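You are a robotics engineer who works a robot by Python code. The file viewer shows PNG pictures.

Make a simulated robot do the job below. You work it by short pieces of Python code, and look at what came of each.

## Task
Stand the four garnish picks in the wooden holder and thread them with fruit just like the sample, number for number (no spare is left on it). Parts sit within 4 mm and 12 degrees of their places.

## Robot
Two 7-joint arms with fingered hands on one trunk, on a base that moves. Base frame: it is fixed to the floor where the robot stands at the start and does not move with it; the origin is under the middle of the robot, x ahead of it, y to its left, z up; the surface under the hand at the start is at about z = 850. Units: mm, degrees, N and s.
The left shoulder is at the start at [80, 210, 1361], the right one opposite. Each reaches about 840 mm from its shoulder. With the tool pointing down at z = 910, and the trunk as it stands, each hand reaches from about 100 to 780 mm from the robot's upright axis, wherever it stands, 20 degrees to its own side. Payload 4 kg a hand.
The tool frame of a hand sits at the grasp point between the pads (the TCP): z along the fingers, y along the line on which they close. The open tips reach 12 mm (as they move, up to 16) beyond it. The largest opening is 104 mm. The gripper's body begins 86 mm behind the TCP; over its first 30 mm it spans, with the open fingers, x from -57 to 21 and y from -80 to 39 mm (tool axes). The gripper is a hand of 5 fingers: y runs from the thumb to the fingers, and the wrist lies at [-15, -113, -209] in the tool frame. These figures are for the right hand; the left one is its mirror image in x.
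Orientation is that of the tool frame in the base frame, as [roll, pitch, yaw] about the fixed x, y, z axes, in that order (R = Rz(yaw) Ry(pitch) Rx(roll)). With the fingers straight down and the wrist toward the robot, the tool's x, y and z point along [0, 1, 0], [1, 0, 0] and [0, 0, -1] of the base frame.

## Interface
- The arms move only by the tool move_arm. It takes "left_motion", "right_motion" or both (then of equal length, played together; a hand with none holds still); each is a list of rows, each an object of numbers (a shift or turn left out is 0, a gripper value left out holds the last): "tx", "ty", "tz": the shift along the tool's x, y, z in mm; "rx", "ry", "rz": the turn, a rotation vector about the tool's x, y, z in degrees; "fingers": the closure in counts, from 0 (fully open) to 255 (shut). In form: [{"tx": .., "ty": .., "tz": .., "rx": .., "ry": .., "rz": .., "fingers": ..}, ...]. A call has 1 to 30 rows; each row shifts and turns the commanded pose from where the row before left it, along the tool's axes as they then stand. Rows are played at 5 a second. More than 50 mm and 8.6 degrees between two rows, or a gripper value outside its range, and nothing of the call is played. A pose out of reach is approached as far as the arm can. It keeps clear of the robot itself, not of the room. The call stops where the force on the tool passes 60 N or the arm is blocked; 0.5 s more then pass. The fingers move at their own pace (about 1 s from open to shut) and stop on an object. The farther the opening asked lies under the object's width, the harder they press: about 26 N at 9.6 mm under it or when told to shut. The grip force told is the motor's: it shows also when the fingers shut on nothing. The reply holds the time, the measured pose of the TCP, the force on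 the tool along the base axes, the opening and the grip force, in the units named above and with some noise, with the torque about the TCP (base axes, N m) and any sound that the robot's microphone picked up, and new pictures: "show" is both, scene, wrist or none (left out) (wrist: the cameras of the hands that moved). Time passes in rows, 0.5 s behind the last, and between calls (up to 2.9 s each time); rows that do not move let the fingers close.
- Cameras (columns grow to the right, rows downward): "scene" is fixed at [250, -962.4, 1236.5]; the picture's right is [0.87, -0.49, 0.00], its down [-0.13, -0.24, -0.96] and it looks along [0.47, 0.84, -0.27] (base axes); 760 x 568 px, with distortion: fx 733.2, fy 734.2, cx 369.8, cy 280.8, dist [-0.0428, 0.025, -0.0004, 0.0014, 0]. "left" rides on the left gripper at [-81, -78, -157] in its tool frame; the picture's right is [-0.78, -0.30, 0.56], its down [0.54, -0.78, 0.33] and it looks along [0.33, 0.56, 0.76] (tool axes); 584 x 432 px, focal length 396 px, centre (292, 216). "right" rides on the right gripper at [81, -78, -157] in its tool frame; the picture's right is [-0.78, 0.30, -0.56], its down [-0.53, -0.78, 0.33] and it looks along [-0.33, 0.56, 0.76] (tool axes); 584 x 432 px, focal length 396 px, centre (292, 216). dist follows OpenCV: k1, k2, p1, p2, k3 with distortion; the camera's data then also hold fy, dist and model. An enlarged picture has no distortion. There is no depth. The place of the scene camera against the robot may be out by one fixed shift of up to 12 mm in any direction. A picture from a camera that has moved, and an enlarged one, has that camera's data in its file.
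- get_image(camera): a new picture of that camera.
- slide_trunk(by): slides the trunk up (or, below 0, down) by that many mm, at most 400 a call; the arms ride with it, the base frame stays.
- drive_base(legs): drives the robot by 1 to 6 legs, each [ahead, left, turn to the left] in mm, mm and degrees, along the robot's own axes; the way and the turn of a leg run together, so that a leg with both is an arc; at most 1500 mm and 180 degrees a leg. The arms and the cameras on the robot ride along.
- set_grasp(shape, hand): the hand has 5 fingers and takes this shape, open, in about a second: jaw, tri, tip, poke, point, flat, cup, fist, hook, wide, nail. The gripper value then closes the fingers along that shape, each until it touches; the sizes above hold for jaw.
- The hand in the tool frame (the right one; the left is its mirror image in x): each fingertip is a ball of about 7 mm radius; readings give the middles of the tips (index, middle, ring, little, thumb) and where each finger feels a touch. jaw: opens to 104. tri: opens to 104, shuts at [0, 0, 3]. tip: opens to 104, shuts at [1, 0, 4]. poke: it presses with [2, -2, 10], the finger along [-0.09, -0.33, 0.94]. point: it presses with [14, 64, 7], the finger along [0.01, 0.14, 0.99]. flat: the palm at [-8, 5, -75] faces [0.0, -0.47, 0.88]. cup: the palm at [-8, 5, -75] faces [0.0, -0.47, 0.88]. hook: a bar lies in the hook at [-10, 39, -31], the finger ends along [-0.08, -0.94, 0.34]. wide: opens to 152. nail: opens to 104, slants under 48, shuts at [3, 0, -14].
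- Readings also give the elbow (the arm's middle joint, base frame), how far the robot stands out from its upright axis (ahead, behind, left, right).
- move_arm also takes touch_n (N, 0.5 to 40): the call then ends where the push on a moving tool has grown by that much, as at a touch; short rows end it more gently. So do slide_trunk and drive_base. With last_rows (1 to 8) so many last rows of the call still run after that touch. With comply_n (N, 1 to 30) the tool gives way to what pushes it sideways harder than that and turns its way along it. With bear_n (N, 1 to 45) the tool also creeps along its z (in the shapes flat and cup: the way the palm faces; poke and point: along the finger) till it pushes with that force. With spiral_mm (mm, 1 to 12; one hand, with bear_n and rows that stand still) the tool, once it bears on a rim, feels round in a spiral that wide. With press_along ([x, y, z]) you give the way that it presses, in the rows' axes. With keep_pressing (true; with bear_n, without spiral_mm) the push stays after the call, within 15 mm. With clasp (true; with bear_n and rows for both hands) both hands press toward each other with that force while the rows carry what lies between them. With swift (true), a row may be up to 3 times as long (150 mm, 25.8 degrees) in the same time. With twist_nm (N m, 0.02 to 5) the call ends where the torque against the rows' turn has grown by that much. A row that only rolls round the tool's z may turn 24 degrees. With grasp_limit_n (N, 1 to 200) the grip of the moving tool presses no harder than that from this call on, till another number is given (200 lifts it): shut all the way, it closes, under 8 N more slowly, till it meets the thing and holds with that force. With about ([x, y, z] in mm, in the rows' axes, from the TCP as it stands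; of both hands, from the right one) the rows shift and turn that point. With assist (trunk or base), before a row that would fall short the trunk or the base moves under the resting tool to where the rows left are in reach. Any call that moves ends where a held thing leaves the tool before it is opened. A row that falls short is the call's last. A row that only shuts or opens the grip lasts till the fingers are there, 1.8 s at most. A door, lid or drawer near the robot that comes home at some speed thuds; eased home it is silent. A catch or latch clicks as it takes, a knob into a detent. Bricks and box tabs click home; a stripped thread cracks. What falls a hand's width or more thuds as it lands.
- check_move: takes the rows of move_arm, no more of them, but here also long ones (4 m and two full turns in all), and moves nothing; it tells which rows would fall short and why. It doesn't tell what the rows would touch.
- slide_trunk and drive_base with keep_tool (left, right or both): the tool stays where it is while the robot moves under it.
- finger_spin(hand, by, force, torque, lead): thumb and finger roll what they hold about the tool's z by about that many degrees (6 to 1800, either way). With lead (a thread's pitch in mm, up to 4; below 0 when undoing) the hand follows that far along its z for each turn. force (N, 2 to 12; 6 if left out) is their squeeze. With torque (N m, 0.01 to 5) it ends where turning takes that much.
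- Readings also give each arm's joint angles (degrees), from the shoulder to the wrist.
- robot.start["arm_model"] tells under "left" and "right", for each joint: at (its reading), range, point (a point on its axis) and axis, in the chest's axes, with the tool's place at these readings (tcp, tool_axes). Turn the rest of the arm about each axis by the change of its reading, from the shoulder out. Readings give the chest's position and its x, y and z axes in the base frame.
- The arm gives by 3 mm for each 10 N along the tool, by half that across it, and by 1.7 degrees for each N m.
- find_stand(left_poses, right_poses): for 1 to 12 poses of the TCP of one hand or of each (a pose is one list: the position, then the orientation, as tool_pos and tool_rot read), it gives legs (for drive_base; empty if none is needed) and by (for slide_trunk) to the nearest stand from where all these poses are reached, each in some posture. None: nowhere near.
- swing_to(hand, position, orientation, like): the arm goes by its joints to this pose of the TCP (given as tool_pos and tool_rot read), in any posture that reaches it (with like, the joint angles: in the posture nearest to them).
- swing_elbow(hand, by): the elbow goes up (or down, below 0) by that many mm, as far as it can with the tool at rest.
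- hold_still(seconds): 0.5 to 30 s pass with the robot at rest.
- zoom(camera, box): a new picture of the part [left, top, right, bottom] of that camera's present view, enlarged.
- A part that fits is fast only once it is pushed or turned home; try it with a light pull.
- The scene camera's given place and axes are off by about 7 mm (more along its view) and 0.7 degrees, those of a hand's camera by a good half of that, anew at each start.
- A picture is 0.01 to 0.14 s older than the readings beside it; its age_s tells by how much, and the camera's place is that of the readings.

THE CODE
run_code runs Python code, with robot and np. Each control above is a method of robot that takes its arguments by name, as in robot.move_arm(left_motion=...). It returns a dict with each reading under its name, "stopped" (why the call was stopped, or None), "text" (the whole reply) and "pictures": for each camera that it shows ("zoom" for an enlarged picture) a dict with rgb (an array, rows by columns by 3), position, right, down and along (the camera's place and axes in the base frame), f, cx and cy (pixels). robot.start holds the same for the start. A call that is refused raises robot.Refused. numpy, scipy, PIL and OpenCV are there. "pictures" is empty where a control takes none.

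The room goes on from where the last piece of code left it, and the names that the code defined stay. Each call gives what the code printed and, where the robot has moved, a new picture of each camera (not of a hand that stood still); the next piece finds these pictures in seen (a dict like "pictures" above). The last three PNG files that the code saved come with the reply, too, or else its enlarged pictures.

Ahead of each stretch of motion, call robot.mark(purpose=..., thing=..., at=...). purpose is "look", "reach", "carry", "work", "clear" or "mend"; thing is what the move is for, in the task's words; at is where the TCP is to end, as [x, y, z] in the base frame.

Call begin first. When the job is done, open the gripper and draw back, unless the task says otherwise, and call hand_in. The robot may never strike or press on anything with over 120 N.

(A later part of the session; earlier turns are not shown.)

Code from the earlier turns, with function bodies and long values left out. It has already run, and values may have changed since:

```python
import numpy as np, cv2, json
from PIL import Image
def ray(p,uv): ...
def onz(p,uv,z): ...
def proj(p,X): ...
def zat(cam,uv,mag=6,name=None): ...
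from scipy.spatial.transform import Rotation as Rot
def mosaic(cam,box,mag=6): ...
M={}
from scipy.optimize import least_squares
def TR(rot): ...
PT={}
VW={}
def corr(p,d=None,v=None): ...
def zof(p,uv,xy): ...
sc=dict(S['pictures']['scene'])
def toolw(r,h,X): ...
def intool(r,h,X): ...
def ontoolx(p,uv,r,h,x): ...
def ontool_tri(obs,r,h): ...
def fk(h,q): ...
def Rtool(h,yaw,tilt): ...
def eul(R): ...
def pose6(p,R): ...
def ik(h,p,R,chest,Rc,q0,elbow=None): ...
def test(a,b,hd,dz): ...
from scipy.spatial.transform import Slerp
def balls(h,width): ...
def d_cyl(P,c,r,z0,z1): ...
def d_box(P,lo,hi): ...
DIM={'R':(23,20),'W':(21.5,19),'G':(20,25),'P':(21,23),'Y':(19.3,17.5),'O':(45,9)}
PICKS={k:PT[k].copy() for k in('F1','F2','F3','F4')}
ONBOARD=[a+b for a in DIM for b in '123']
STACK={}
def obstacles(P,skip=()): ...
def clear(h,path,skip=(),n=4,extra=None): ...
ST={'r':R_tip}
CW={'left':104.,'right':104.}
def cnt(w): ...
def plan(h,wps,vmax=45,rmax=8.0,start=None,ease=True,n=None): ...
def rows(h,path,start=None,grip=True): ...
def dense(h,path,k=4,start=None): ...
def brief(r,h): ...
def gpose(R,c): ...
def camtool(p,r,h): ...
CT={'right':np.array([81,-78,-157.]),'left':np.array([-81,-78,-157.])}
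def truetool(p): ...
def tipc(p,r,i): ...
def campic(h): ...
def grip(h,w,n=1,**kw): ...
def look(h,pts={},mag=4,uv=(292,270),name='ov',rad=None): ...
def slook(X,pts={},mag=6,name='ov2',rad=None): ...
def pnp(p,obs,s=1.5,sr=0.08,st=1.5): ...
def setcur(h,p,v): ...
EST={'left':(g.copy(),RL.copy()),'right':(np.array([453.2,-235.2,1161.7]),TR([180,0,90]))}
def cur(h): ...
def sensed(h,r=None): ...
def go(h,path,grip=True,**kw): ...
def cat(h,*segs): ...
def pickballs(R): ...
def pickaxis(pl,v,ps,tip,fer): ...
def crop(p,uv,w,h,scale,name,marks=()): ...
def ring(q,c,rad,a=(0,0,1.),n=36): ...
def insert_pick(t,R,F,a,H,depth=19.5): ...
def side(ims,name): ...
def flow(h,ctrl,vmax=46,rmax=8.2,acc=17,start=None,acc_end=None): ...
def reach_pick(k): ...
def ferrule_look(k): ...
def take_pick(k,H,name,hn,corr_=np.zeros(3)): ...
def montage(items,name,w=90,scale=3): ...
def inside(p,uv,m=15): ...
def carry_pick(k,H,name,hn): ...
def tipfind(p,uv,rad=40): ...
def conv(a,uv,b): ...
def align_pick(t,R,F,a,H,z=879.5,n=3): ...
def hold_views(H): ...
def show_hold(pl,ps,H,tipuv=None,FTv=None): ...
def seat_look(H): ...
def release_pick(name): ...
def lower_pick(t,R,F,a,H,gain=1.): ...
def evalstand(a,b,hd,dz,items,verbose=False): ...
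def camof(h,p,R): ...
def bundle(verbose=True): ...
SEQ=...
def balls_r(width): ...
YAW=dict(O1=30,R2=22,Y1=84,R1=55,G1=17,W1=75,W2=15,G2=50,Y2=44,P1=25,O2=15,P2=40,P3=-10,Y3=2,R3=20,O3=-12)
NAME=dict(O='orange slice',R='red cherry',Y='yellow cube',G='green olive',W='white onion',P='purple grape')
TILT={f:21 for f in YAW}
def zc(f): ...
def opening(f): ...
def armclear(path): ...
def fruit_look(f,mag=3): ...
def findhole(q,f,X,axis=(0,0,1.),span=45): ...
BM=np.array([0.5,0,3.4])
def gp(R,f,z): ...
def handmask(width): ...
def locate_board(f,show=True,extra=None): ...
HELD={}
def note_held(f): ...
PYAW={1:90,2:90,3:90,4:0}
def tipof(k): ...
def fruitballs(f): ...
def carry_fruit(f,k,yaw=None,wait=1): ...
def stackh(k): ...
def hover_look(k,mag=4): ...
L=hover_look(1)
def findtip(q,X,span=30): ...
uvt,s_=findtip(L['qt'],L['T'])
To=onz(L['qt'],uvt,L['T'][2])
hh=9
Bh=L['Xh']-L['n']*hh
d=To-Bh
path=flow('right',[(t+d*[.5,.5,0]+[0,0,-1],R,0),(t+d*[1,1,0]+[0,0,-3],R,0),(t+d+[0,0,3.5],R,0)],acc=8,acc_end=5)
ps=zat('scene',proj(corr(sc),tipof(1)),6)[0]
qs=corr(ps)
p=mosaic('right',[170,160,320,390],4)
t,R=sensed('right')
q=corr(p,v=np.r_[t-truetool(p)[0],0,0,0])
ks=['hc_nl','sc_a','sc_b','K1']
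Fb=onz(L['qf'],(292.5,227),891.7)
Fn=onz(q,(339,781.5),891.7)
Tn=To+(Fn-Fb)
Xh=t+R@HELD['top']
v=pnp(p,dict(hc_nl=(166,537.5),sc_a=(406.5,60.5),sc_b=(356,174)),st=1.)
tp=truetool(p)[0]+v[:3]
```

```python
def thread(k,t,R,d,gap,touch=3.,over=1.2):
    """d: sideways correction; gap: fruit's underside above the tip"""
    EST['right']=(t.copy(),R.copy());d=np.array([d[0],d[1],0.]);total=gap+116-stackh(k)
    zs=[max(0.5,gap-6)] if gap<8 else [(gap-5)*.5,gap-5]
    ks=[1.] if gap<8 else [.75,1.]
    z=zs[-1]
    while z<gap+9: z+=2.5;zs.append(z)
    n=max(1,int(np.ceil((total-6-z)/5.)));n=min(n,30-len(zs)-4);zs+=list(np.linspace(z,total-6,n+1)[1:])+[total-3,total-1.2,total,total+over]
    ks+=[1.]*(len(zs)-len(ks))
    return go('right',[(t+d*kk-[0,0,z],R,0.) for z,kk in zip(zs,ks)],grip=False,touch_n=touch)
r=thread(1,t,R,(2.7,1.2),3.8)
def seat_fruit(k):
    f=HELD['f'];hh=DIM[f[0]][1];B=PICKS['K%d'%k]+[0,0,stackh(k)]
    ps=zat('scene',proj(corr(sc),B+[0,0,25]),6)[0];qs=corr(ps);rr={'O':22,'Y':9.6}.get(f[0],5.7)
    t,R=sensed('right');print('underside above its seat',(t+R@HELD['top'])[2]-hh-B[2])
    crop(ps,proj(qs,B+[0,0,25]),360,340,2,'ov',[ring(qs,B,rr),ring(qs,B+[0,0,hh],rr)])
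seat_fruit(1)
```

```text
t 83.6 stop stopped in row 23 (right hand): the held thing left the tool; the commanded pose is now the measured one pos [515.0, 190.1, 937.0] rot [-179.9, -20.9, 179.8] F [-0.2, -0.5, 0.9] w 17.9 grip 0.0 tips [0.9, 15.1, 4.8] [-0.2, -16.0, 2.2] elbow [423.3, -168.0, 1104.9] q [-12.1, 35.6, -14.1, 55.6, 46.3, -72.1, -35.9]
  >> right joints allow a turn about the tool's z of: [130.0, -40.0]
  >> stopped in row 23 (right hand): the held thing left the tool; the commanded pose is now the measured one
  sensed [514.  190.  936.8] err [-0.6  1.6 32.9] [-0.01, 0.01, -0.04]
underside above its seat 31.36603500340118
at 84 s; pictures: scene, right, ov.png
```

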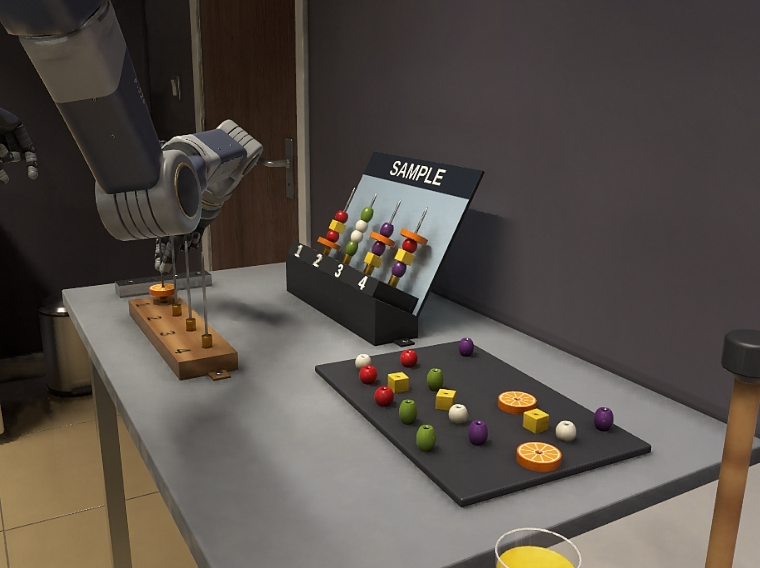

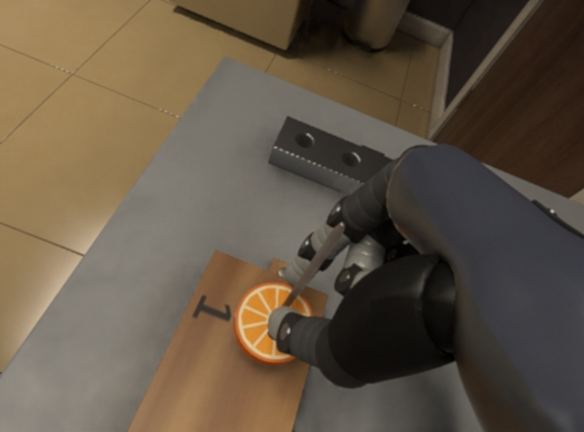

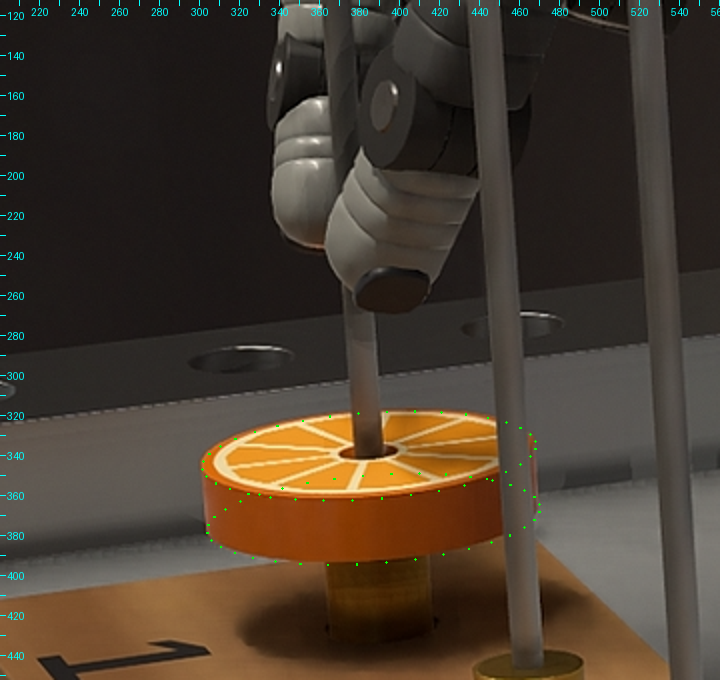

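```python
STACK['K1']=['O1'];CW['right']=18.
def reach_fruit(f,k,dz=2.5):
    EST['right']=sensed('right');p0,R0=cur('right');RG=Rtool('right',YAW[f],TILT[f]);g=gp(RG,f,zc(f)+dz);w=opening(f);w0=max(w,CW['right'])
    side=R0[:,0]*[1,1,0];side/=np.linalg.norm(side);sl=Slerp([0,1],Rot.from_matrix(np.array([R0,RG])));Rm=lambda a:sl(a).as_matrix()
    out=1.4 if STACK['K%d'%k][-1][0]=='O' else 1.
    a=p0-side*20*out+[0,0,12];b=p0-side*58*out+[0,0,26];b[2]=max(b[2],950)
    if k<4: b[1]-=12;m=np.array([min(g[0],700)*.55+b[0]*.45,min(g[1]*.5+b[1]*.5,-110),965])
    else: m=b*.5+g*.5;m[2]=965
    path=flow('right',[(a,R0,w0),(b,Rm(.04),w0),(m,Rm(.6),w),(g+[0,0,70],RG,w),(g+[0,0,28],RG,w),(g,RG,w)],acc=15,acc_end=8)
    c=clear('right',dense('right',path)[3:],extra=None,skip=('board','table'));ac=armclear(path);print(len(path),c,ac)
    ck=robot.check_move(right_motion=rows('right',path))['text'].split('\n')[0];print(ck)
    assert c[0][0]>2.5 and ac[0][0]>10 and ck.startswith('every row')
    robot.mark(purpose='reach',thing='%s for pick %d'%(NAME[f[0]],dict(SEQ)[f]),at=(g-[0,0,dz]).tolist())
    r=go('right',path);t,R,Xo=locate_board(f);d=np.r_[Xo[:2],zc(f)]-(t+R@BM);print('offset',d,'in tool',R.T@(d*[1,1,0]))
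    return t,R,Xo
f='R2';t,R,Xo=reach_fruit(f,1)
```

```text
17 [(5.0, 'R2', 59, 1), (8.0, 'K1s', 0, 1), (14.1, 'Y1', 64, 3), (14.7, 'W1', 60, 0)] ((56, 'K4s', 0), 'q6 -84 q4 52 err 0')
every row is in reach
t 88.3 stop None pos [666.9, -228.6, 877.7] rot [179.9, -20.9, 112.1] F [1.0, 0.0, -0.1] w 34.9 grip 0.0 tips [1.3, 24.1, 4.4] [-0.5, -25.6, 3.0] elbow [301.8, -263.1, 1061.2] q [33.1, 4.4, 13.5, 83.2, 38.6, -71.2, -39.9]
  >> right joints allow a turn about the tool's z of: [210.0, -140.0]
  sensed [ 666.2 -227.6  877.5] err [ 1.1 -1.6  0.9] [-0.01, -0.23, 0.05]
pnp [-0.42, 0.31, 0.0, 0.01, 0.02, -0.04] res [-0.1, -0.1, -0.4, -0.3, 0.6, 0.6]
tool [ 665.2 -226.3  877.4] sensed-tool [ 1.1 -1.3  0.2] fruit [ 664.5 -224.5  879.9] [-0. -0.  0.] ['R2', 'W1', 'P1']
offset [-0.1  0.2 -3.3] in tool [0.2 0.  0.1]
at 88 s; pictures: scene, right, ov.png
```

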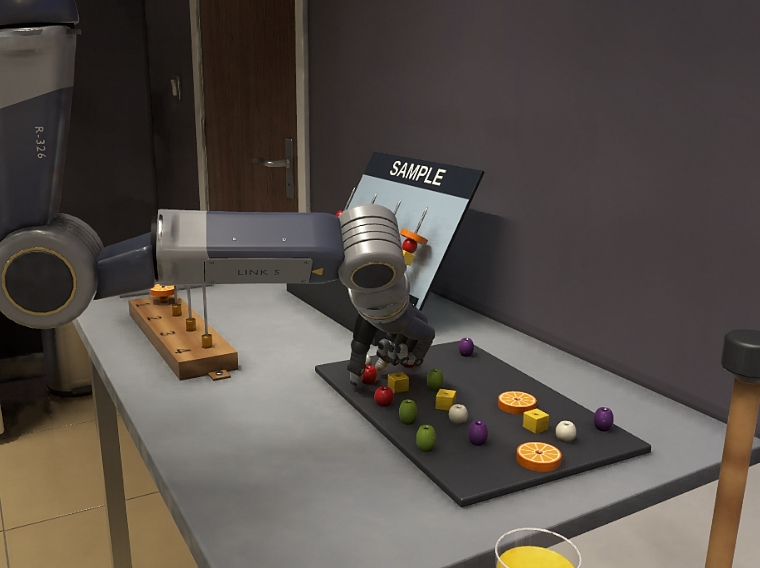

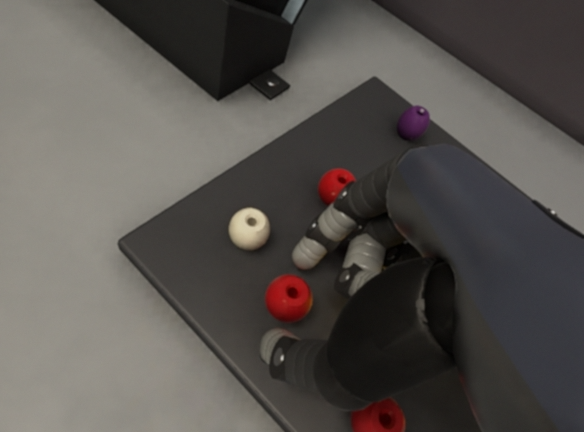

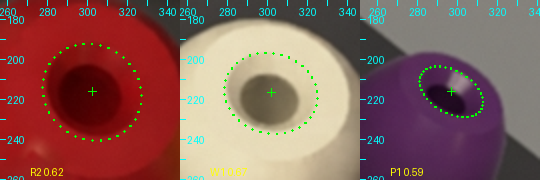

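```python
BM=np.array([0.3,-0.7,3.4])
def pinch(f,t,R,Xo,force=6):
    EST['right']=(t,R);e=np.r_[Xo[:2],zc(f)]-R@BM;w=opening(f)
    r=go('right',[(t*.3+e*.7,R,w),(e,R,w)],grip=False)
    r=robot.move_arm(right_motion=[{'fingers':255}]+[{}],grasp_limit_n=force);ST['r']=r;CW['right']=0.;brief(r,'right')
    return r
def note_held(f):
    ONBOARD.remove(f);t,R=sensed('right');t=(t+cur('right')[0])/2;EST['right']=(t,R)
    p=zat('right',(290,290),4)[0];q=corr(p,v=np.r_[t-truetool(p)[0],0,0,0]);X=t+R@BM;X[2]=PT[f][2]
    uv,s_=findhole(q,f,X,span=36);Xo=onz(q,uv,PT[f][2])
    HELD.update(f=f,top=R.T@(Xo-t),ax=R.T@np.array([0,0,1.]));print('top in tool',HELD['top'],'from pinch',R.T@((Xo-X)*[1,1,0]))
    return crop(p,uv+[0,20],300,300,1,None,[ring(q,Xo,4)]+fruitwire(q,f,Xo,np.array([0,0,1.]),R[:,1]))
def fruitwire(q,f,X,a,ydir):
    d,hh=DIM[f[0]]
    if f[0]=='O': return [ring(q,X,22,a)]
    if f[0]=='Y':
        y=ydir-a*(ydir@a);y/=np.linalg.norm(y);x=np.cross(y,a);return [np.array([proj(q,X+9.6*(i*x+j*y)-a*z)]) for i in(-1,1) for j in(-1,1) for z in(0,hh)]
    return [ring(q,X,{'R':6.7,'W':6.3,'G':5.7,'P':6.1}[f[0]],a),ring(q,X-a*hh/2,d/2,a)]
r=pinch(f,t,R,Xo);im=note_held(f)
def rectify(q,c,half=(17,14),ppm=6):
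    xs=c[0]+np.arange(-half[0]*ppm,half[0]*ppm+1)/ppm;ys=c[1]+np.arange(-half[1]*ppm,half[1]*ppm+1)/ppm
    X,Y=np.meshgrid(xs,ys,indexing='ij');D=np.stack([X,Y,np.full_like(X,c[2])],-1)-q['position'];z=D@q['along']
    u=(q['cx']+q['f']*(D@q['right'])/z).astype(np.float32);w=(q['cy']+q['f']*(D@q['down'])/z).astype(np.float32)
    ok=u.min()>2 and w.min()>2 and u.max()<q['rgb'].shape[1]-3 and w.max()<q['rgb'].shape[0]-3
    return cv2.remap(q['rgb'],u,w,cv2.INTER_LINEAR),X,Y,ok
def glyph(q,c):
    im,X,Y,ok=rectify(q,c);g=cv2.GaussianBlur(im[...,0].astype(np.float32),(0,0),1.);bg=np.percentile(g,70);lo=np.percentile(g,4)
    m=(g<(bg+lo)/2).astype(np.uint8);n,lab,st,_=cv2.connectedComponentsWithStats(m)
    keep=[i for i in range(1,n) if st[i,4]>150 and st[i,0]>0 and st[i,1]>0 and st[i,0]+st[i,2]<m.shape[1] and st[i,1]+st[i,3]<m.shape[0]]
    m=np.isin(lab,keep)
    if m.sum()<300: return None,im,0
    out=im.copy();out[m]=(out[m]*.5+[0,120,0]).astype(np.uint8)
    return np.array([X[m].mean(),Y[m].mean(),c[2]]),out,m.sum()/36
ims=[im];GA={}
for i in(1,2,3,4):
    c,o,ar=glyph(corr(M['s_hold']),np.array([481,PT['H%d'%i][1],875.7]));PT['N%d'%i]=c;GA[i]=ar;ims.append(Image.fromarray(o));print(i,c,ar)
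side(ims,'ov')
```

```text
t 89.2 stop None pos [666.1, -226.7, 873.8] rot [179.9, -20.9, 112.1] F [-0.1, 0.1, -0.3] w 34.9 grip 0.2 tips [1.3, 24.1, 4.4] [-0.5, -25.6, 3.0] elbow [301.8, -263.1, 1061.2] q [33.0, 4.4, 13.4, 82.5, 38.7, -70.6, -40.2]
  >> right joints allow a turn about the tool's z of: [210.0, -140.0]
  sensed [ 666.3 -226.6  873.6] err [ 0.6 -1.  -0.5] [-0.06, 0.1, 0.05]
t 90.9 stop None pos [666.2, -227.0, 873.8] rot [179.9, -20.9, 112.1] F [0.1, 0.5, 0.4] w 19.2 grip 5.8 tips [-0.1, 16.4, 3.7] [0.3, -16.2, 1.8] elbow [301.8, -263.1, 1061.2] q [33.0, 4.4, 13.4, 82.5, 38.7, -70.6, -40.2]
  >> left_mean force: [-0.24, -0.11, -0.07]
  >> right_mean force: [-0.01, -0.04, 0.24]
  >> right_touch: [[0.0, 10.4, 3.4], -, -, -, [0.5, -10.5, 3.6]]
  >> right joints allow a turn about the tool's z of: [210.0, -140.0]
top in tool [ 3.7  0.4 -5. ] from pinch [0.1 1.1 0.1]
1 [476.7 190.3 875.7] 140.91666666666666
2 [477.2 112.3 875.7] 163.55555555555554
3 [477.8  33.4 875.7] 158.72222222222223
4 [477.7 -45.1 875.7] 160.08333333333334
at 91 s; pictures: scene, right, ov.png
```

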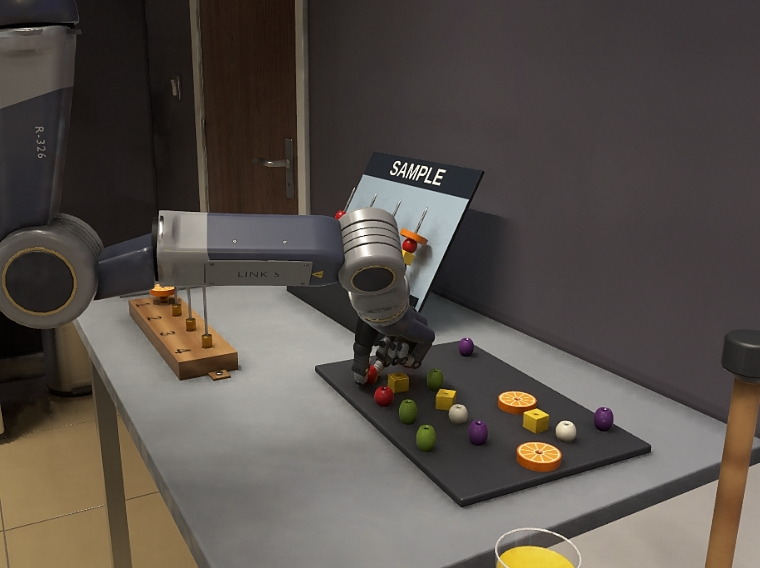

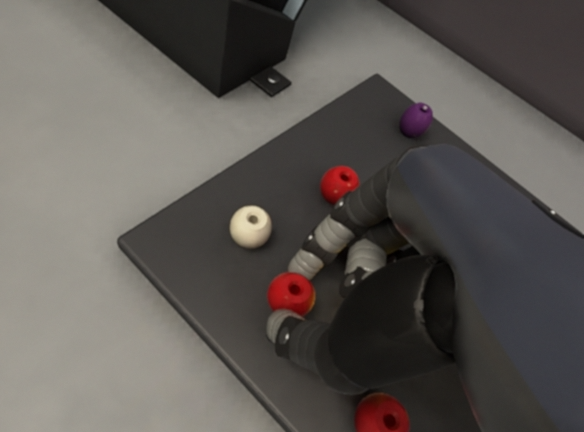

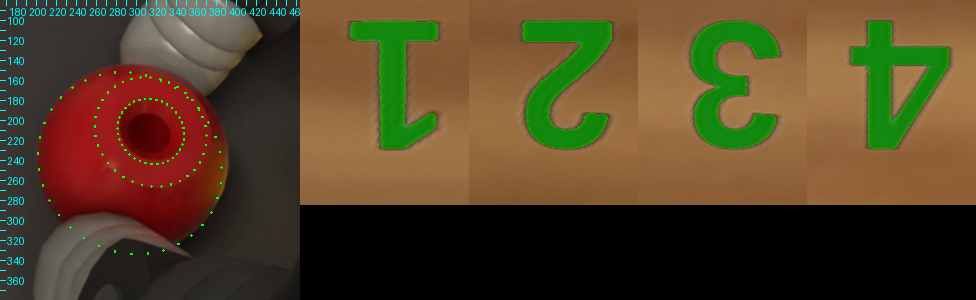

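```python
print('tip after slice',onz(corr(camof('right',np.array([514,190,936.8]),TR([-179.9,-20.9,179.8]))),(341,225),1007.7))
def carry_fruit(f,k,yaw=None,wait=0,gap=10):
    d,hh=DIM[f[0]];p0,R0=cur('right');RP=Rot.from_euler('z',(PYAW[k] if yaw is None else yaw)-YAW[f],degrees=True).as_matrix()@R0
    e=tipof(k)+[0,0,hh+gap]-RP@HELD['top']-BIAS.get(k,0);sl=Slerp([0,1],Rot.from_matrix(np.array([R0,RP])));Rm=lambda a:sl(a).as_matrix()
    if k<4: mid=[(np.array([min(p0[0],700)*.6+e[0]*.4+10,min(p0[1]*.55+e[1]*.45,-110),1025]),Rm(.6),0),(e+[30,-34,30],Rm(.97),0)]
    else: mid=[(p0*.5+e*.5+[0,-20,80],Rm(.6),0),(e+[14,-22,32],Rm(.97),0)]
    path=[(p0,R0,0.)]*wait+flow('right',[(p0+[0,0,12],R0,0),(p0+[0,0,38],R0,0),(p0+[-12,10,85],Rm(.15),0)]+mid+[(e+[0,0,26],RP,0),(e+[0,0,12],RP,0),(e,RP,0)],acc=13,acc_end=8)
    c=clear('right',[(a,b,d) for a,b,_ in dense('right',path)][4*wait+5:],extra=fruitballs(f),skip=('board','table'));ac=armclear(path);print(len(path),c,ac)
    ck=robot.check_move(right_motion=rows('right',path,grip=False))['text'].split('\n')[0];print(ck)
    assert c[0][0]>2 and ac[0][0]>10 and ck.startswith('every row')
    robot.mark(purpose='carry',thing='%s to pick %d'%(NAME[f[0]],k),at=(PICKS['K%d'%k]+[0,0,stackh(k)+hh]-RP@HELD['top']).tolist())
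    return go('right',path,grip=False)
BIAS={};TIPOFF={1:np.array([.5,0,0]),2:np.array([.7,0,0]),3:np.array([.4,0,0]),4:np.array([.4,0,0])}
def locate_holder(ims):
    r=ST['r'];t,R=sensed('right');nat=corr(camof('right',t,R));hm=handmask(25);obs=[];base=None
    for i in(1,2,3,4):
        N=PT['N%d'%i];u=proj(nat,N)
        if not(20<u[0]<564 and 18<u[1]<414) or hm[int(u[1]),int(u[0])]: continue
        p=zat('right',u,4)[0];q=corr(p,v=np.r_[t-truetool(p)[0],0,0,0]);c,o,ar=glyph(q,N+[1,0,0])
        if c is None or abs(ar/GA[i]-1)>.13: print('numeral',i,'skipped',ar);continue
        if base is None: base=p
        obs.append((N,conv(p,proj(q,c),base)));ims.append(Image.fromarray(o));print('numeral',i,c-N,round(ar/GA[i],2))
    if not obs: print('NO LANDMARK');return t,R
    tt,RR=truetool(base);v0=np.r_[t-tt,np.degrees(Rot.from_matrix(R@RR.T).as_rotvec())]
    fun=lambda v:np.concatenate([(proj(corr(base,v=v),X)-uv)/1.5 for X,uv in obs]+[(v[:3]-v0[:3])/.8,(v[3:]-v0[3:])/.06])
    v=least_squares(fun,v0).x;Rn=Rot.from_rotvec(np.radians(v[3:])).as_matrix()@RR
    return base['position']+v[:3]-Rn@CT['right'],Rn
def hover(k):
    f=HELD['f'];hh=DIM[f[0]][1];ims=[];t,R=locate_holder(ims)
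    X=t+R@HELD['top'];n=R@HELD['ax'];p=zat('right',(290,290),3 if f[0]=='O' else 4)[0];tt,RR=truetool(p)
    X_=tt+RR@HELD['top'];n_=RR@HELD['ax'];q=corr(p);uv,s_=findhole(q,f,X_,n_,span=30);o,d=ray(q,uv);Xh=o+d*((X_-o)@n_)/(d@n_);top=RR.T@(Xh-tt)
    print('top moved in pinch',top-HELD['top'],'score %.2f'%s_);HELD['top']=top
    ims.insert(0,crop(p,uv+[0,20],300,300,1,None,[ring(q,Xh,4,n_)]+fruitwire(q,f,Xh,n_,RR[:,1])))
    B=t+R@top-n*hh;T=tipof(k)+TIPOFF[k];print('tool',t,'vs command',t-cur('right')[0],'underside->tip',T-B,'lean',np.degrees(n[:2]))
    ps=zat('scene',proj(corr(sc),T),6)[0];qs=corr(ps);ims.append(crop(ps,proj(qs,T+[0,0,12]),200,200,1,None,[proj(qs,T),ring(qs,B+n*hh/2,DIM[f[0]][0]/2)]))
    side(ims,'ov');return t,R,T-B
r=carry_fruit(f,1);t,R,d=hover(1)
```

```text
tip after slice [ 512.2  188.  1007.7]
19 [(8.5, 'K1s', 70, 99), (17.0, 'W1', 0, 0), (18.1, 'Y1', 0, 99), (26.4, 'G1', 0, 4)] ((94, 'K4s', 18), 'q6 -98 q4 67 err 0')
every row is in reach
t 95.7 stop None pos [514.1, 189.6, 1032.2] rot [179.7, -21.4, 180.0] F [0.3, 0.7, 0.4] w 19.1 grip 6.2 tips [-0.1, 16.4, 3.7] [-0.9, -15.4, 2.6] elbow [435.2, -157.1, 1115.6] q [-11.9, 39.4, -12.6, 68.0, 44.9, -84.7, -25.7]
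  >> right_touch: [[0.0, 11.7, 3.9], -, -, -, [1.1, -9.7, 4.3]]
  >> right joints allow a turn about the tool's z of: [150.0, -60.0]
  sensed [ 513.5  188.7 1031.8] err [-0.3  0.8  0.1] [0.13, 0.43, -0.1]
numeral 1 [-0.  -3.3  0. ] 0.98
top moved in pinch [-0.1  0.4 -0.1] score 0.76
tool [ 513.7  191.4 1032.4] vs command [-0.1  3.5  0.7] underside->tip [  0.5  -3.9 -10.7] lean [ 0.4 -0.2]
at 96 s; pictures: scene, right, ov.png
```

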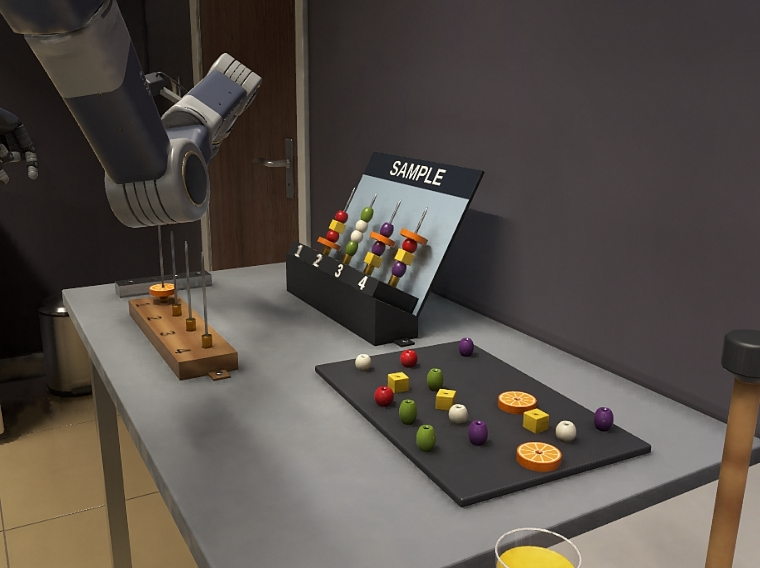

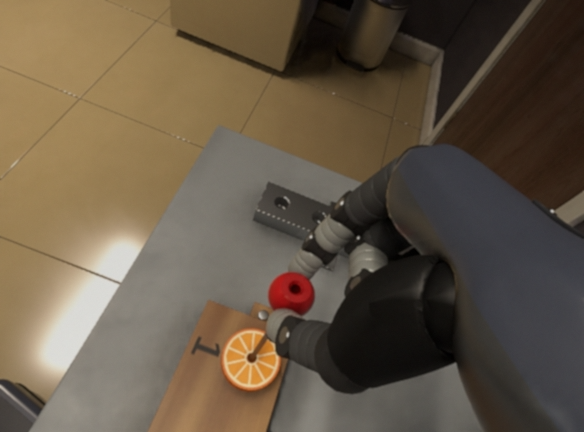

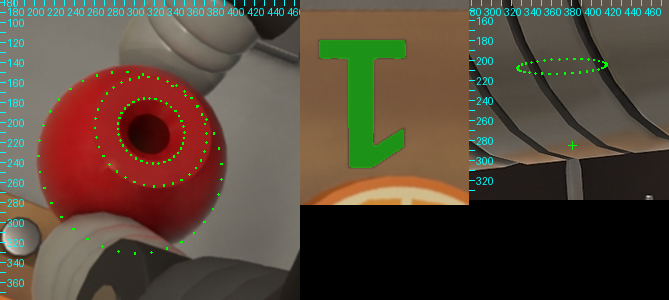

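```python
p=mosaic('right',[170,160,320,400],4);ts,Rs=sensed('right');q=corr(p,v=np.r_[ts-truetool(p)[0],0,0,0])
PT['Otop']=PICKS['K1']+[.3,0,9]
ks=['hc_nl','sc_a','sc_b','hscrew2','Otop']
montage([(p,proj(q,PT[k]),k,[proj(q,PT[k])]+([ring(q,PT[k],4)] if k=='Otop' else [])) for k in ks],'ov',w=80,scale=3);print({k:proj(q,PT[k]) for k in ks})
for nm,pic in (('l_0',M['l_0']),):
    c,o,ar=glyph(corr(pic,v=VW['l0']),PT['N2']+[1,0,0]);print(nm,c,ar,PT['N2'])
pl=mosaic('left',[440,170,584,310],4);print(glyph(corr(pl),PT['N1']+[1,0,0])[::2],PT['N1'],proj(corr(pl),PT['hc_nl']),proj(corr(pl),PT['hscrew2']))
```

```text
{'hc_nl': array([153.5, 555. ]), 'sc_a': array([396.4,  82.4]), 'sc_b': array([347.9, 194.4]), 'hscrew2': array([377.1, 613. ]), 'Otop': array([330.1, 783.3])}
l_0 [477.1 110.6 875.7] 136.88888888888889 [477.2 112.3 875.7]
(array([476.1, 188.3, 875.7]), np.float64(135.33333333333334)) [476.7 190.3 875.7] [245.5 363.7] [222.3 209.6]
at 96 s; pictures: ov.png
```

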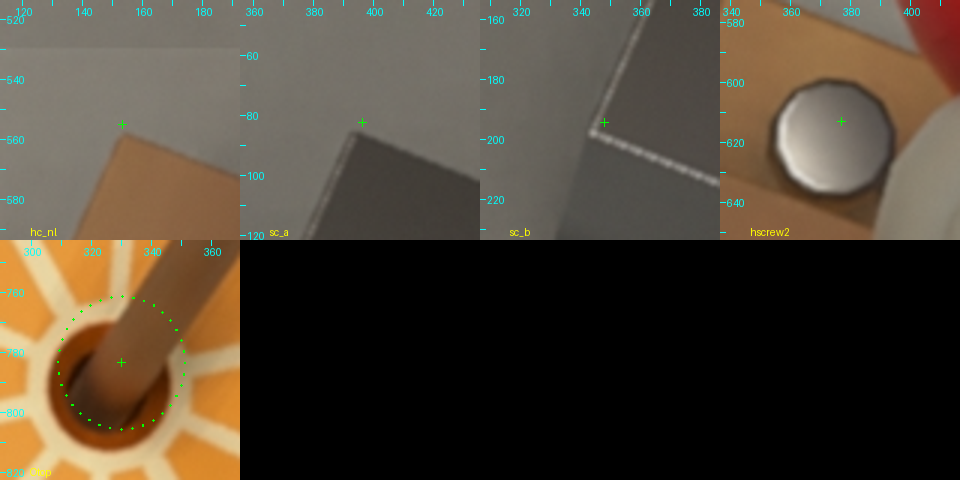

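```python
for i in(1,2,3,4):
    c,o,ar=glyph(corr(M['s_hold']),np.array([479,PT['H%d'%i][1],876.25]));PT['N%d'%i]=c;GA[i]=ar*.96;print(i,c,ar)
TIPOFF[1]=np.array([.2,-.3,0])
t,R,d=hover(1)
```

```text
1 [476.3 188.5 876.2] 140.55555555555554
2 [476.9 110.7 876.2] 163.58333333333334
3 [477.4  31.9 876.2] 158.27777777777777
4 [477.3 -46.5 876.2] 158.80555555555554
numeral 1 [ 0.3 -1.6  0. ] 1.03
top moved in pinch [-0.  0. -0.] score 0.76
tool [ 513.4  190.1 1032.1] vs command [-0.4  2.1  0.4] underside->tip [  0.5  -2.9 -10.4] lean [ 0.4 -0.2]
at 96 s; pictures: ov.png
```

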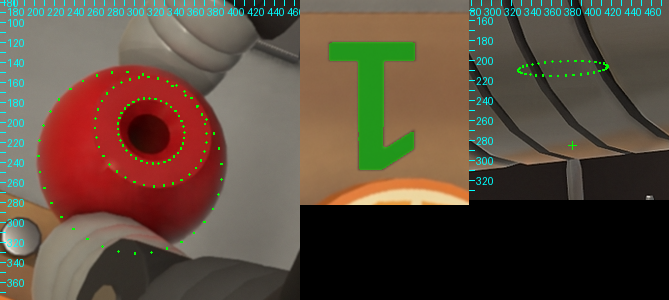

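```python
r=thread(1,t,R,(d[0],d[1]+.2),-d[2],over=.8);seat_fruit(1)
```

```text
t 101.9 stop None pos [515.4, 184.2, 914.7] rot [179.7, -21.4, 180.0] F [0.5, 0.4, 0.3] w 19.1 grip 5.8 tips [-0.1, 16.4, 3.7] [-0.9, -15.4, 2.6] elbow [421.0, -167.3, 1102.8] q [-12.7, 34.5, -12.0, 52.6, 46.7, -70.0, -39.8]
  >> right_touch: [[-0.2, 11.7, 4.0], -, -, -, [1.9, -9.6, 4.2]]
  >> right joints allow a turn about the tool's z of: [130.0, -40.0]
  sensed [514.5 185.4 915.2] err [ 0.6 -2.   1.3] [-0.01, 0.05, -0.01]
underside above its seat 0.45329232176595724
at 102 s; pictures: scene, right, ov.png
```

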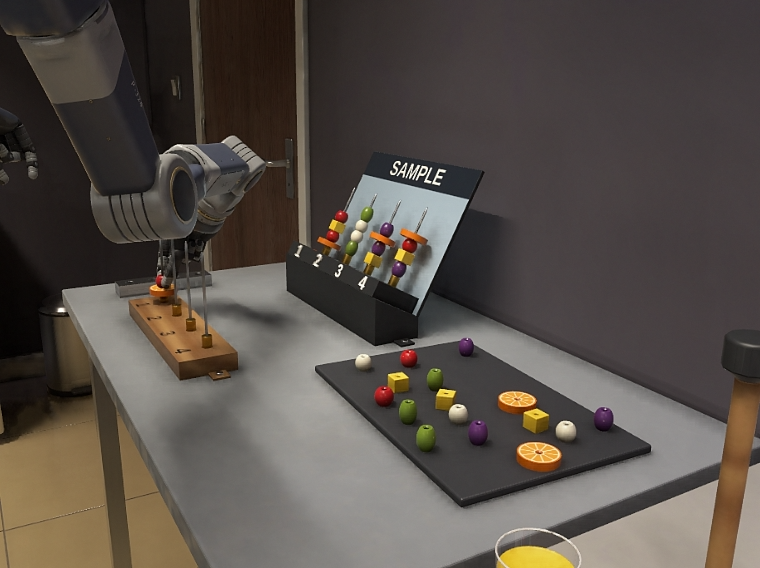

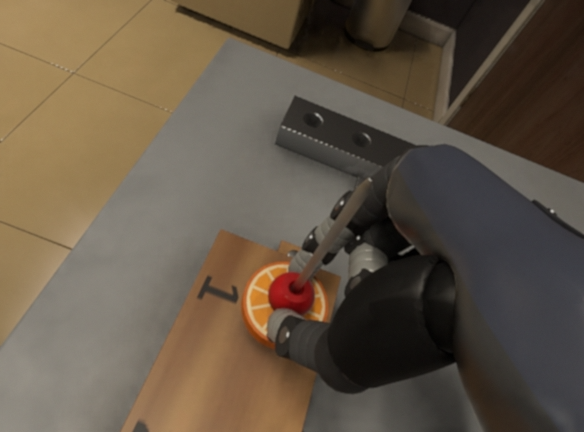

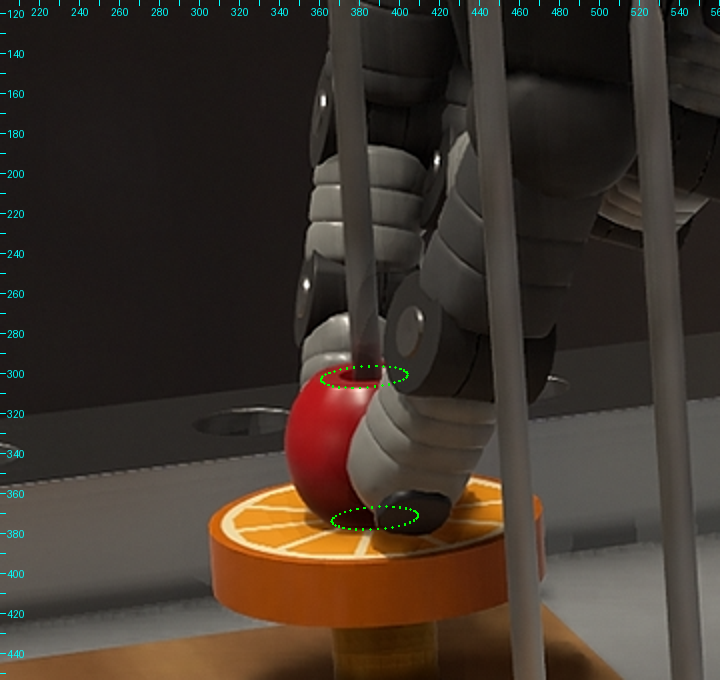

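```python
def release_fruit(k):
    f=HELD['f'];t,R=cur('right');d=DIM[f[0]][0];side_=R[:,0]*[1,1,0]
    robot.mark(purpose='clear',thing='%s on pick %d'%(NAME[f[0]],k),at=(t-side_*22+[0,0,14]).tolist())
    r=go('right',[(t,R,d+4),(t+[0,0,1.],R,d+9),(t+[0,0,3.5],R,d+11)])
    STACK.setdefault('K%d'%k,[]).append(f);assert r['right_gripper_width']>d+4
    return r
release_fruit(1)
f='Y1';t,R,Xo=reach_fruit(f,1)
def cube_look(f,t,R,Xo):
    p=zat('right',(290,290),4)[0];tt,RR=truetool(p);q=corr(p,v=np.r_[t-tt,0,0,0])
    crop(p,proj(q,Xo)+[0,20],300,300,1,'ov2',fruitwire(q,f,Xo,np.array([0,0,1.]),R[:,1]))
cube_look(f,t,R,Xo)
```

```text
t 104.0 stop None pos [513.7, 184.0, 917.6] rot [179.7, -21.4, 180.0] F [-0.5, 0.3, -0.5] w 33.6 grip 0.1 tips [-0.4, 24.2, 4.7] [-0.8, -24.6, 2.8] elbow [417.5, -167.9, 1104.1] q [-12.6, 34.4, -12.1, 53.3, 46.6, -70.5, -39.3]
  >> right joints allow a turn about the tool's z of: [130.0, -40.0]
  sensed [514.3 184.6 918.2] err [ 0.3 -2.8  0.8] [-0.07, 0.03, -0.04]
17 [(1.3, 'Y1', 64, 1), (2.8, 'R2', 0, 0), (9.8, 'G1', 64, 3), (11.4, 'O1', 0, 0)] ((46, 'K4s', 0), 'q6 -109 q4 34 err 0')
every row is in reach
Traceback (most recent call last):
  File "code73", line 8, in <module>
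    f='Y1';t,R,Xo=reach_fruit(f,1)
                  ~~~~~~~~~~~^^^^^
  File "code67", line 12, in reach_fruit
    assert c[0][0]>2.5 and ac[0][0]>10 and ck.startswith('every row')
           ^^^^^^^^^^^^^^^^^^^^^^^^^^^^^^^^^^^^^^^^^^^^^^^^^^^^^^^^^^
AssertionError
at 104 s; pictures: scene, right
```

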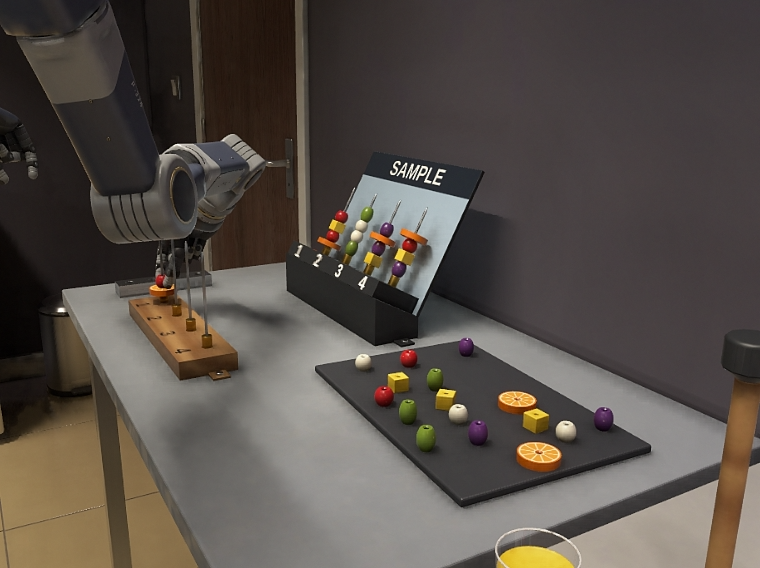

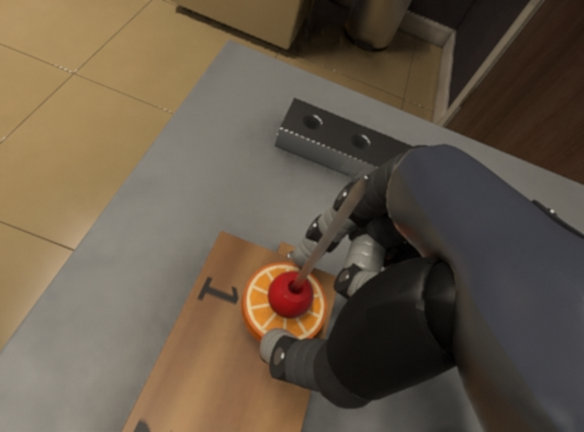

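```python
def opening(f): return {'O':55,'Y':32}.get(f[0],DIM[f[0]][0]+11)
def reach_fruit(f,k,dz=2.5):
    ts,Rs=sensed('right');EST['right']=((ts+cur('right')[0])/2,Rs);p0,R0=cur('right');RG=Rtool('right',YAW[f],TILT[f]);g=gp(RG,f,zc(f)+dz);w=opening(f);w0=max(w,CW['right'])
    side=R0[:,0]*[1,1,0];side/=np.linalg.norm(side);sl=Slerp([0,1],Rot.from_matrix(np.array([R0,RG])));Rm=lambda a:sl(a).as_matrix()
    last=STACK['K%d'%k][-1];out=1.4 if last[0]=='O' else 1.
    a=p0-side*20*out+[0,0,12];b=p0-side*58*out+[0,0,26];b[2]=max(b[2],950)
    if k<4: b[1]-=12;m=np.array([min(g[0],700)*.55+b[0]*.45,min(g[1]*.5+b[1]*.5,-110),965])
    else: m=b*.5+g*.5;m[2]=965
    path=flow('right',[(a,R0,w0),(b,Rm(.04),w0),(m,Rm(.6),w),(g+[0,0,70],RG,w),(g+[0,0,28],RG,w),(g,RG,w)],acc=15,acc_end=8)
    dp=dense('right',path)[3:];c=clear('right',dp,skip=('board','table',f,last));ac=armclear(path);c2=[x for x in clear('right',dp,n=40) if x[1] in(f,last)];print(len(path),c,c2,ac)
    ck=robot.check_move(right_motion=rows('right',path))['text'].split('\n')[0];print(ck)
    assert c[0][0]>4 and c2[0][0]>1 and ac[0][0]>10 and ck.startswith('every row')
    robot.mark(purpose='reach',thing='%s for pick %d'%(NAME[f[0]],dict(SEQ)[f]),at=(g-[0,0,dz]).tolist())
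    r=go('right',path);t,R,Xo=locate_board(f);d=np.r_[Xo[:2],zc(f)]-(t+R@BM);print('offset',d,'in tool',R.T@(d*[1,1,0]))
    return t,R,Xo
def cube_look(f,t,R,Xo):
    p=zat('right',(290,290),4)[0];tt,RR=truetool(p);q=corr(p,v=np.r_[t-tt,0,0,0])
    crop(p,proj(q,Xo)+[0,20],300,300,1,'ov2',fruitwire(q,f,Xo,np.array([0,0,1.]),R[:,1]))
BM=np.array([0.2,0.,3.4])
f='Y1';t,R,Xo=reach_fruit(f,1);cube_look(f,t,R,Xo)
```

```text
17 [(9.6, 'G1', 64, 3), (11.4, 'O1', 0, 0), (12.1, 'K1s', 0, 0), (16.7, 'R3', 64, 1)] [(2.5, 'Y1', 64, 1), (2.8, 'R2', 0, 0)] ((46, 'K4s', 0), 'q6 -109 q4 34 err 0')
every row is in reach
t 108.3 stop None pos [691.1, -260.3, 877.0] rot [180.0, -20.9, 174.1] F [-0.1, 0.0, 0.6] w 32.3 grip 0.1 tips [-0.7, 22.2, 4.4] [0.5, -23.8, 2.2] elbow [477.3, -314.5, 1121.2] q [44.1, 40.9, -2.8, 35.2, 36.7, -99.6, -91.7]
  >> right joints allow a turn about the tool's z of: [200.0, -20.0]
  sensed [ 690.2 -259.6  876.9] err [2.2 1.1 0.2] [0.03, -0.15, 0.1]
pnp [0.01, -0.78, 0.87, 0.0, -0.0, -0.01] res [0.3, 1.0, -0.3, -0.3, 0.1, -0.7]
tool [ 689.3 -259.7  877.7] sensed-tool [ 0.9  0.1 -0.8] fruit [ 686.5 -260.4  877.6] [-0.1  0.2  0. ] ['Y1', 'R3', 'W1']
offset [-1.4 -0.9 -3.4] in tool [ 1.2 -1.   0.5]
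at 108 s; pictures: scene, right, ov.png, ov2.png
```

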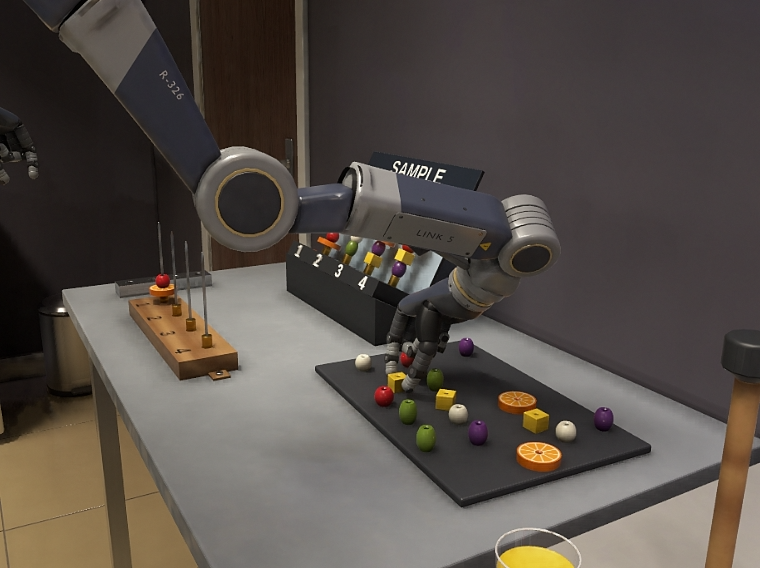

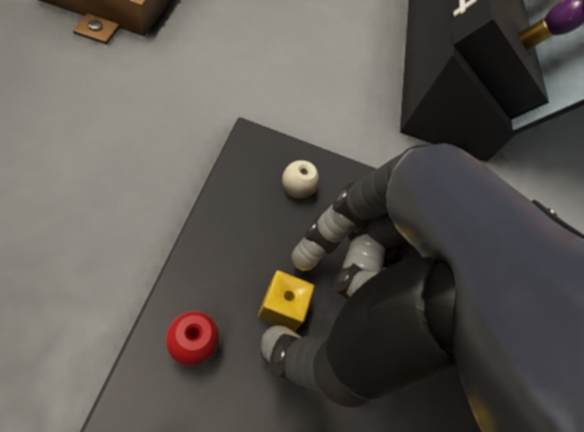

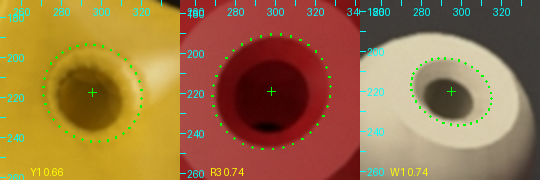

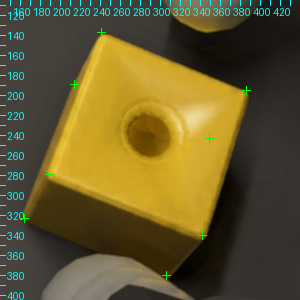

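```python
def take(f,t,R,Xo,k,**kw):
    r=pinch(f,t,R,Xo);d=DIM[f[0]][0]
    assert r['right_finger_force']>3 and d-11<r['right_gripper_width']<d+2 and 'right_touch' in r
    im=note_held(f);im.save('held.png')
    assert np.linalg.norm((HELD['top']-BM-HELD['ax']*((HELD['top']-BM)@HELD['ax'])))<3.2
    r=carry_fruit(f,k,**kw);assert not r['stopped']
    return hover(k)
BIAS[1]=np.array([0,1.2,0])
t,R,d=take(f,t,R,Xo,1)
```

```text
t 109.0 stop None pos [687.6, -260.0, 874.7] rot [-180.0, -20.8, 174.1] F [0.4, -1.1, 0.0] w 32.3 grip 0.1 tips [-0.7, 22.2, 4.4] [0.5, -23.8, 2.2] elbow [474.5, -313.7, 1120.7] q [44.3, 40.4, -2.9, 35.4, 36.6, -99.4, -92.0]
  >> right joints allow a turn about the tool's z of: [200.0, -20.0]
  sensed [ 687.3 -259.5  874.8] err [-0.6  1.   0.6] [-0.05, -0.0, 0.04]
t 110.7 stop None pos [687.8, -260.0, 874.8] rot [-180.0, -20.8, 174.1] F [0.0, -0.7, -0.2] w 16.2 grip 6.2 tips [1.4, 14.5, 3.7] [-0.6, -17.8, 2.9] elbow [474.5, -313.7, 1120.7] q [44.3, 40.4, -2.9, 35.4, 36.6, -99.4, -92.0]
  >> left_mean force: [0.05, -0.03, -0.15]
  >> right_mean force: [-0.12, -0.09, -0.08]
  >> right_touch: [[1.6, 9.1, 3.2], -, -, -, [0.8, -11.5, 1.8]]
  >> right joints allow a turn about the tool's z of: [200.0, -20.0]
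top in tool [ 1.1 -0.3 -2.8] from pinch [-1.3 -0.3 -0.5]
19 [(9.1, 'K1s', 70, 99), (19.5, 'R3', 0, 1), (22.1, 'G1', 0, 1), (33.2, 'R1', 0, 3)] ((93, 'K4s', 18), 'q6 -114 q4 36 err 0')
every row is in reach
t 115.6 stop None pos [511.8, 187.1, 1030.3] rot [-179.9, -20.7, -179.8] F [0.0, -0.6, -0.4] w 14.3 grip 6.2 tips [-0.7, 14.2, 4.4] [0.6, -15.6, 3.3] elbow [435.1, -156.1, 1116.4] q [-11.7, 39.2, -13.3, 68.5, 44.6, -84.8, -25.5]
  >> right_touch: [[0.6, 10.2, 3.6], -, -, -, [-0.2, -10.1, 3.2]]
  >> right joints allow a turn about the tool's z of: [150.0, -60.0]
  sensed [ 511.5  187.6 1030.5] err [-0.7  0.3 -1.8] [-0.12, -0.07, 0.12]
numeral 1 [-0.  -1.6  0. ] 1.02
top moved in pinch [-0.6  0.6 -0.2] score 0.82
tool [ 511.4  188.9 1030.8] vs command [-0.8  1.6 -1.4] underside->tip [ 0.3 -1.3 -8.6] lean [-0.1  0.1]
at 116 s; pictures: scene, right, held.png, ov.png
```

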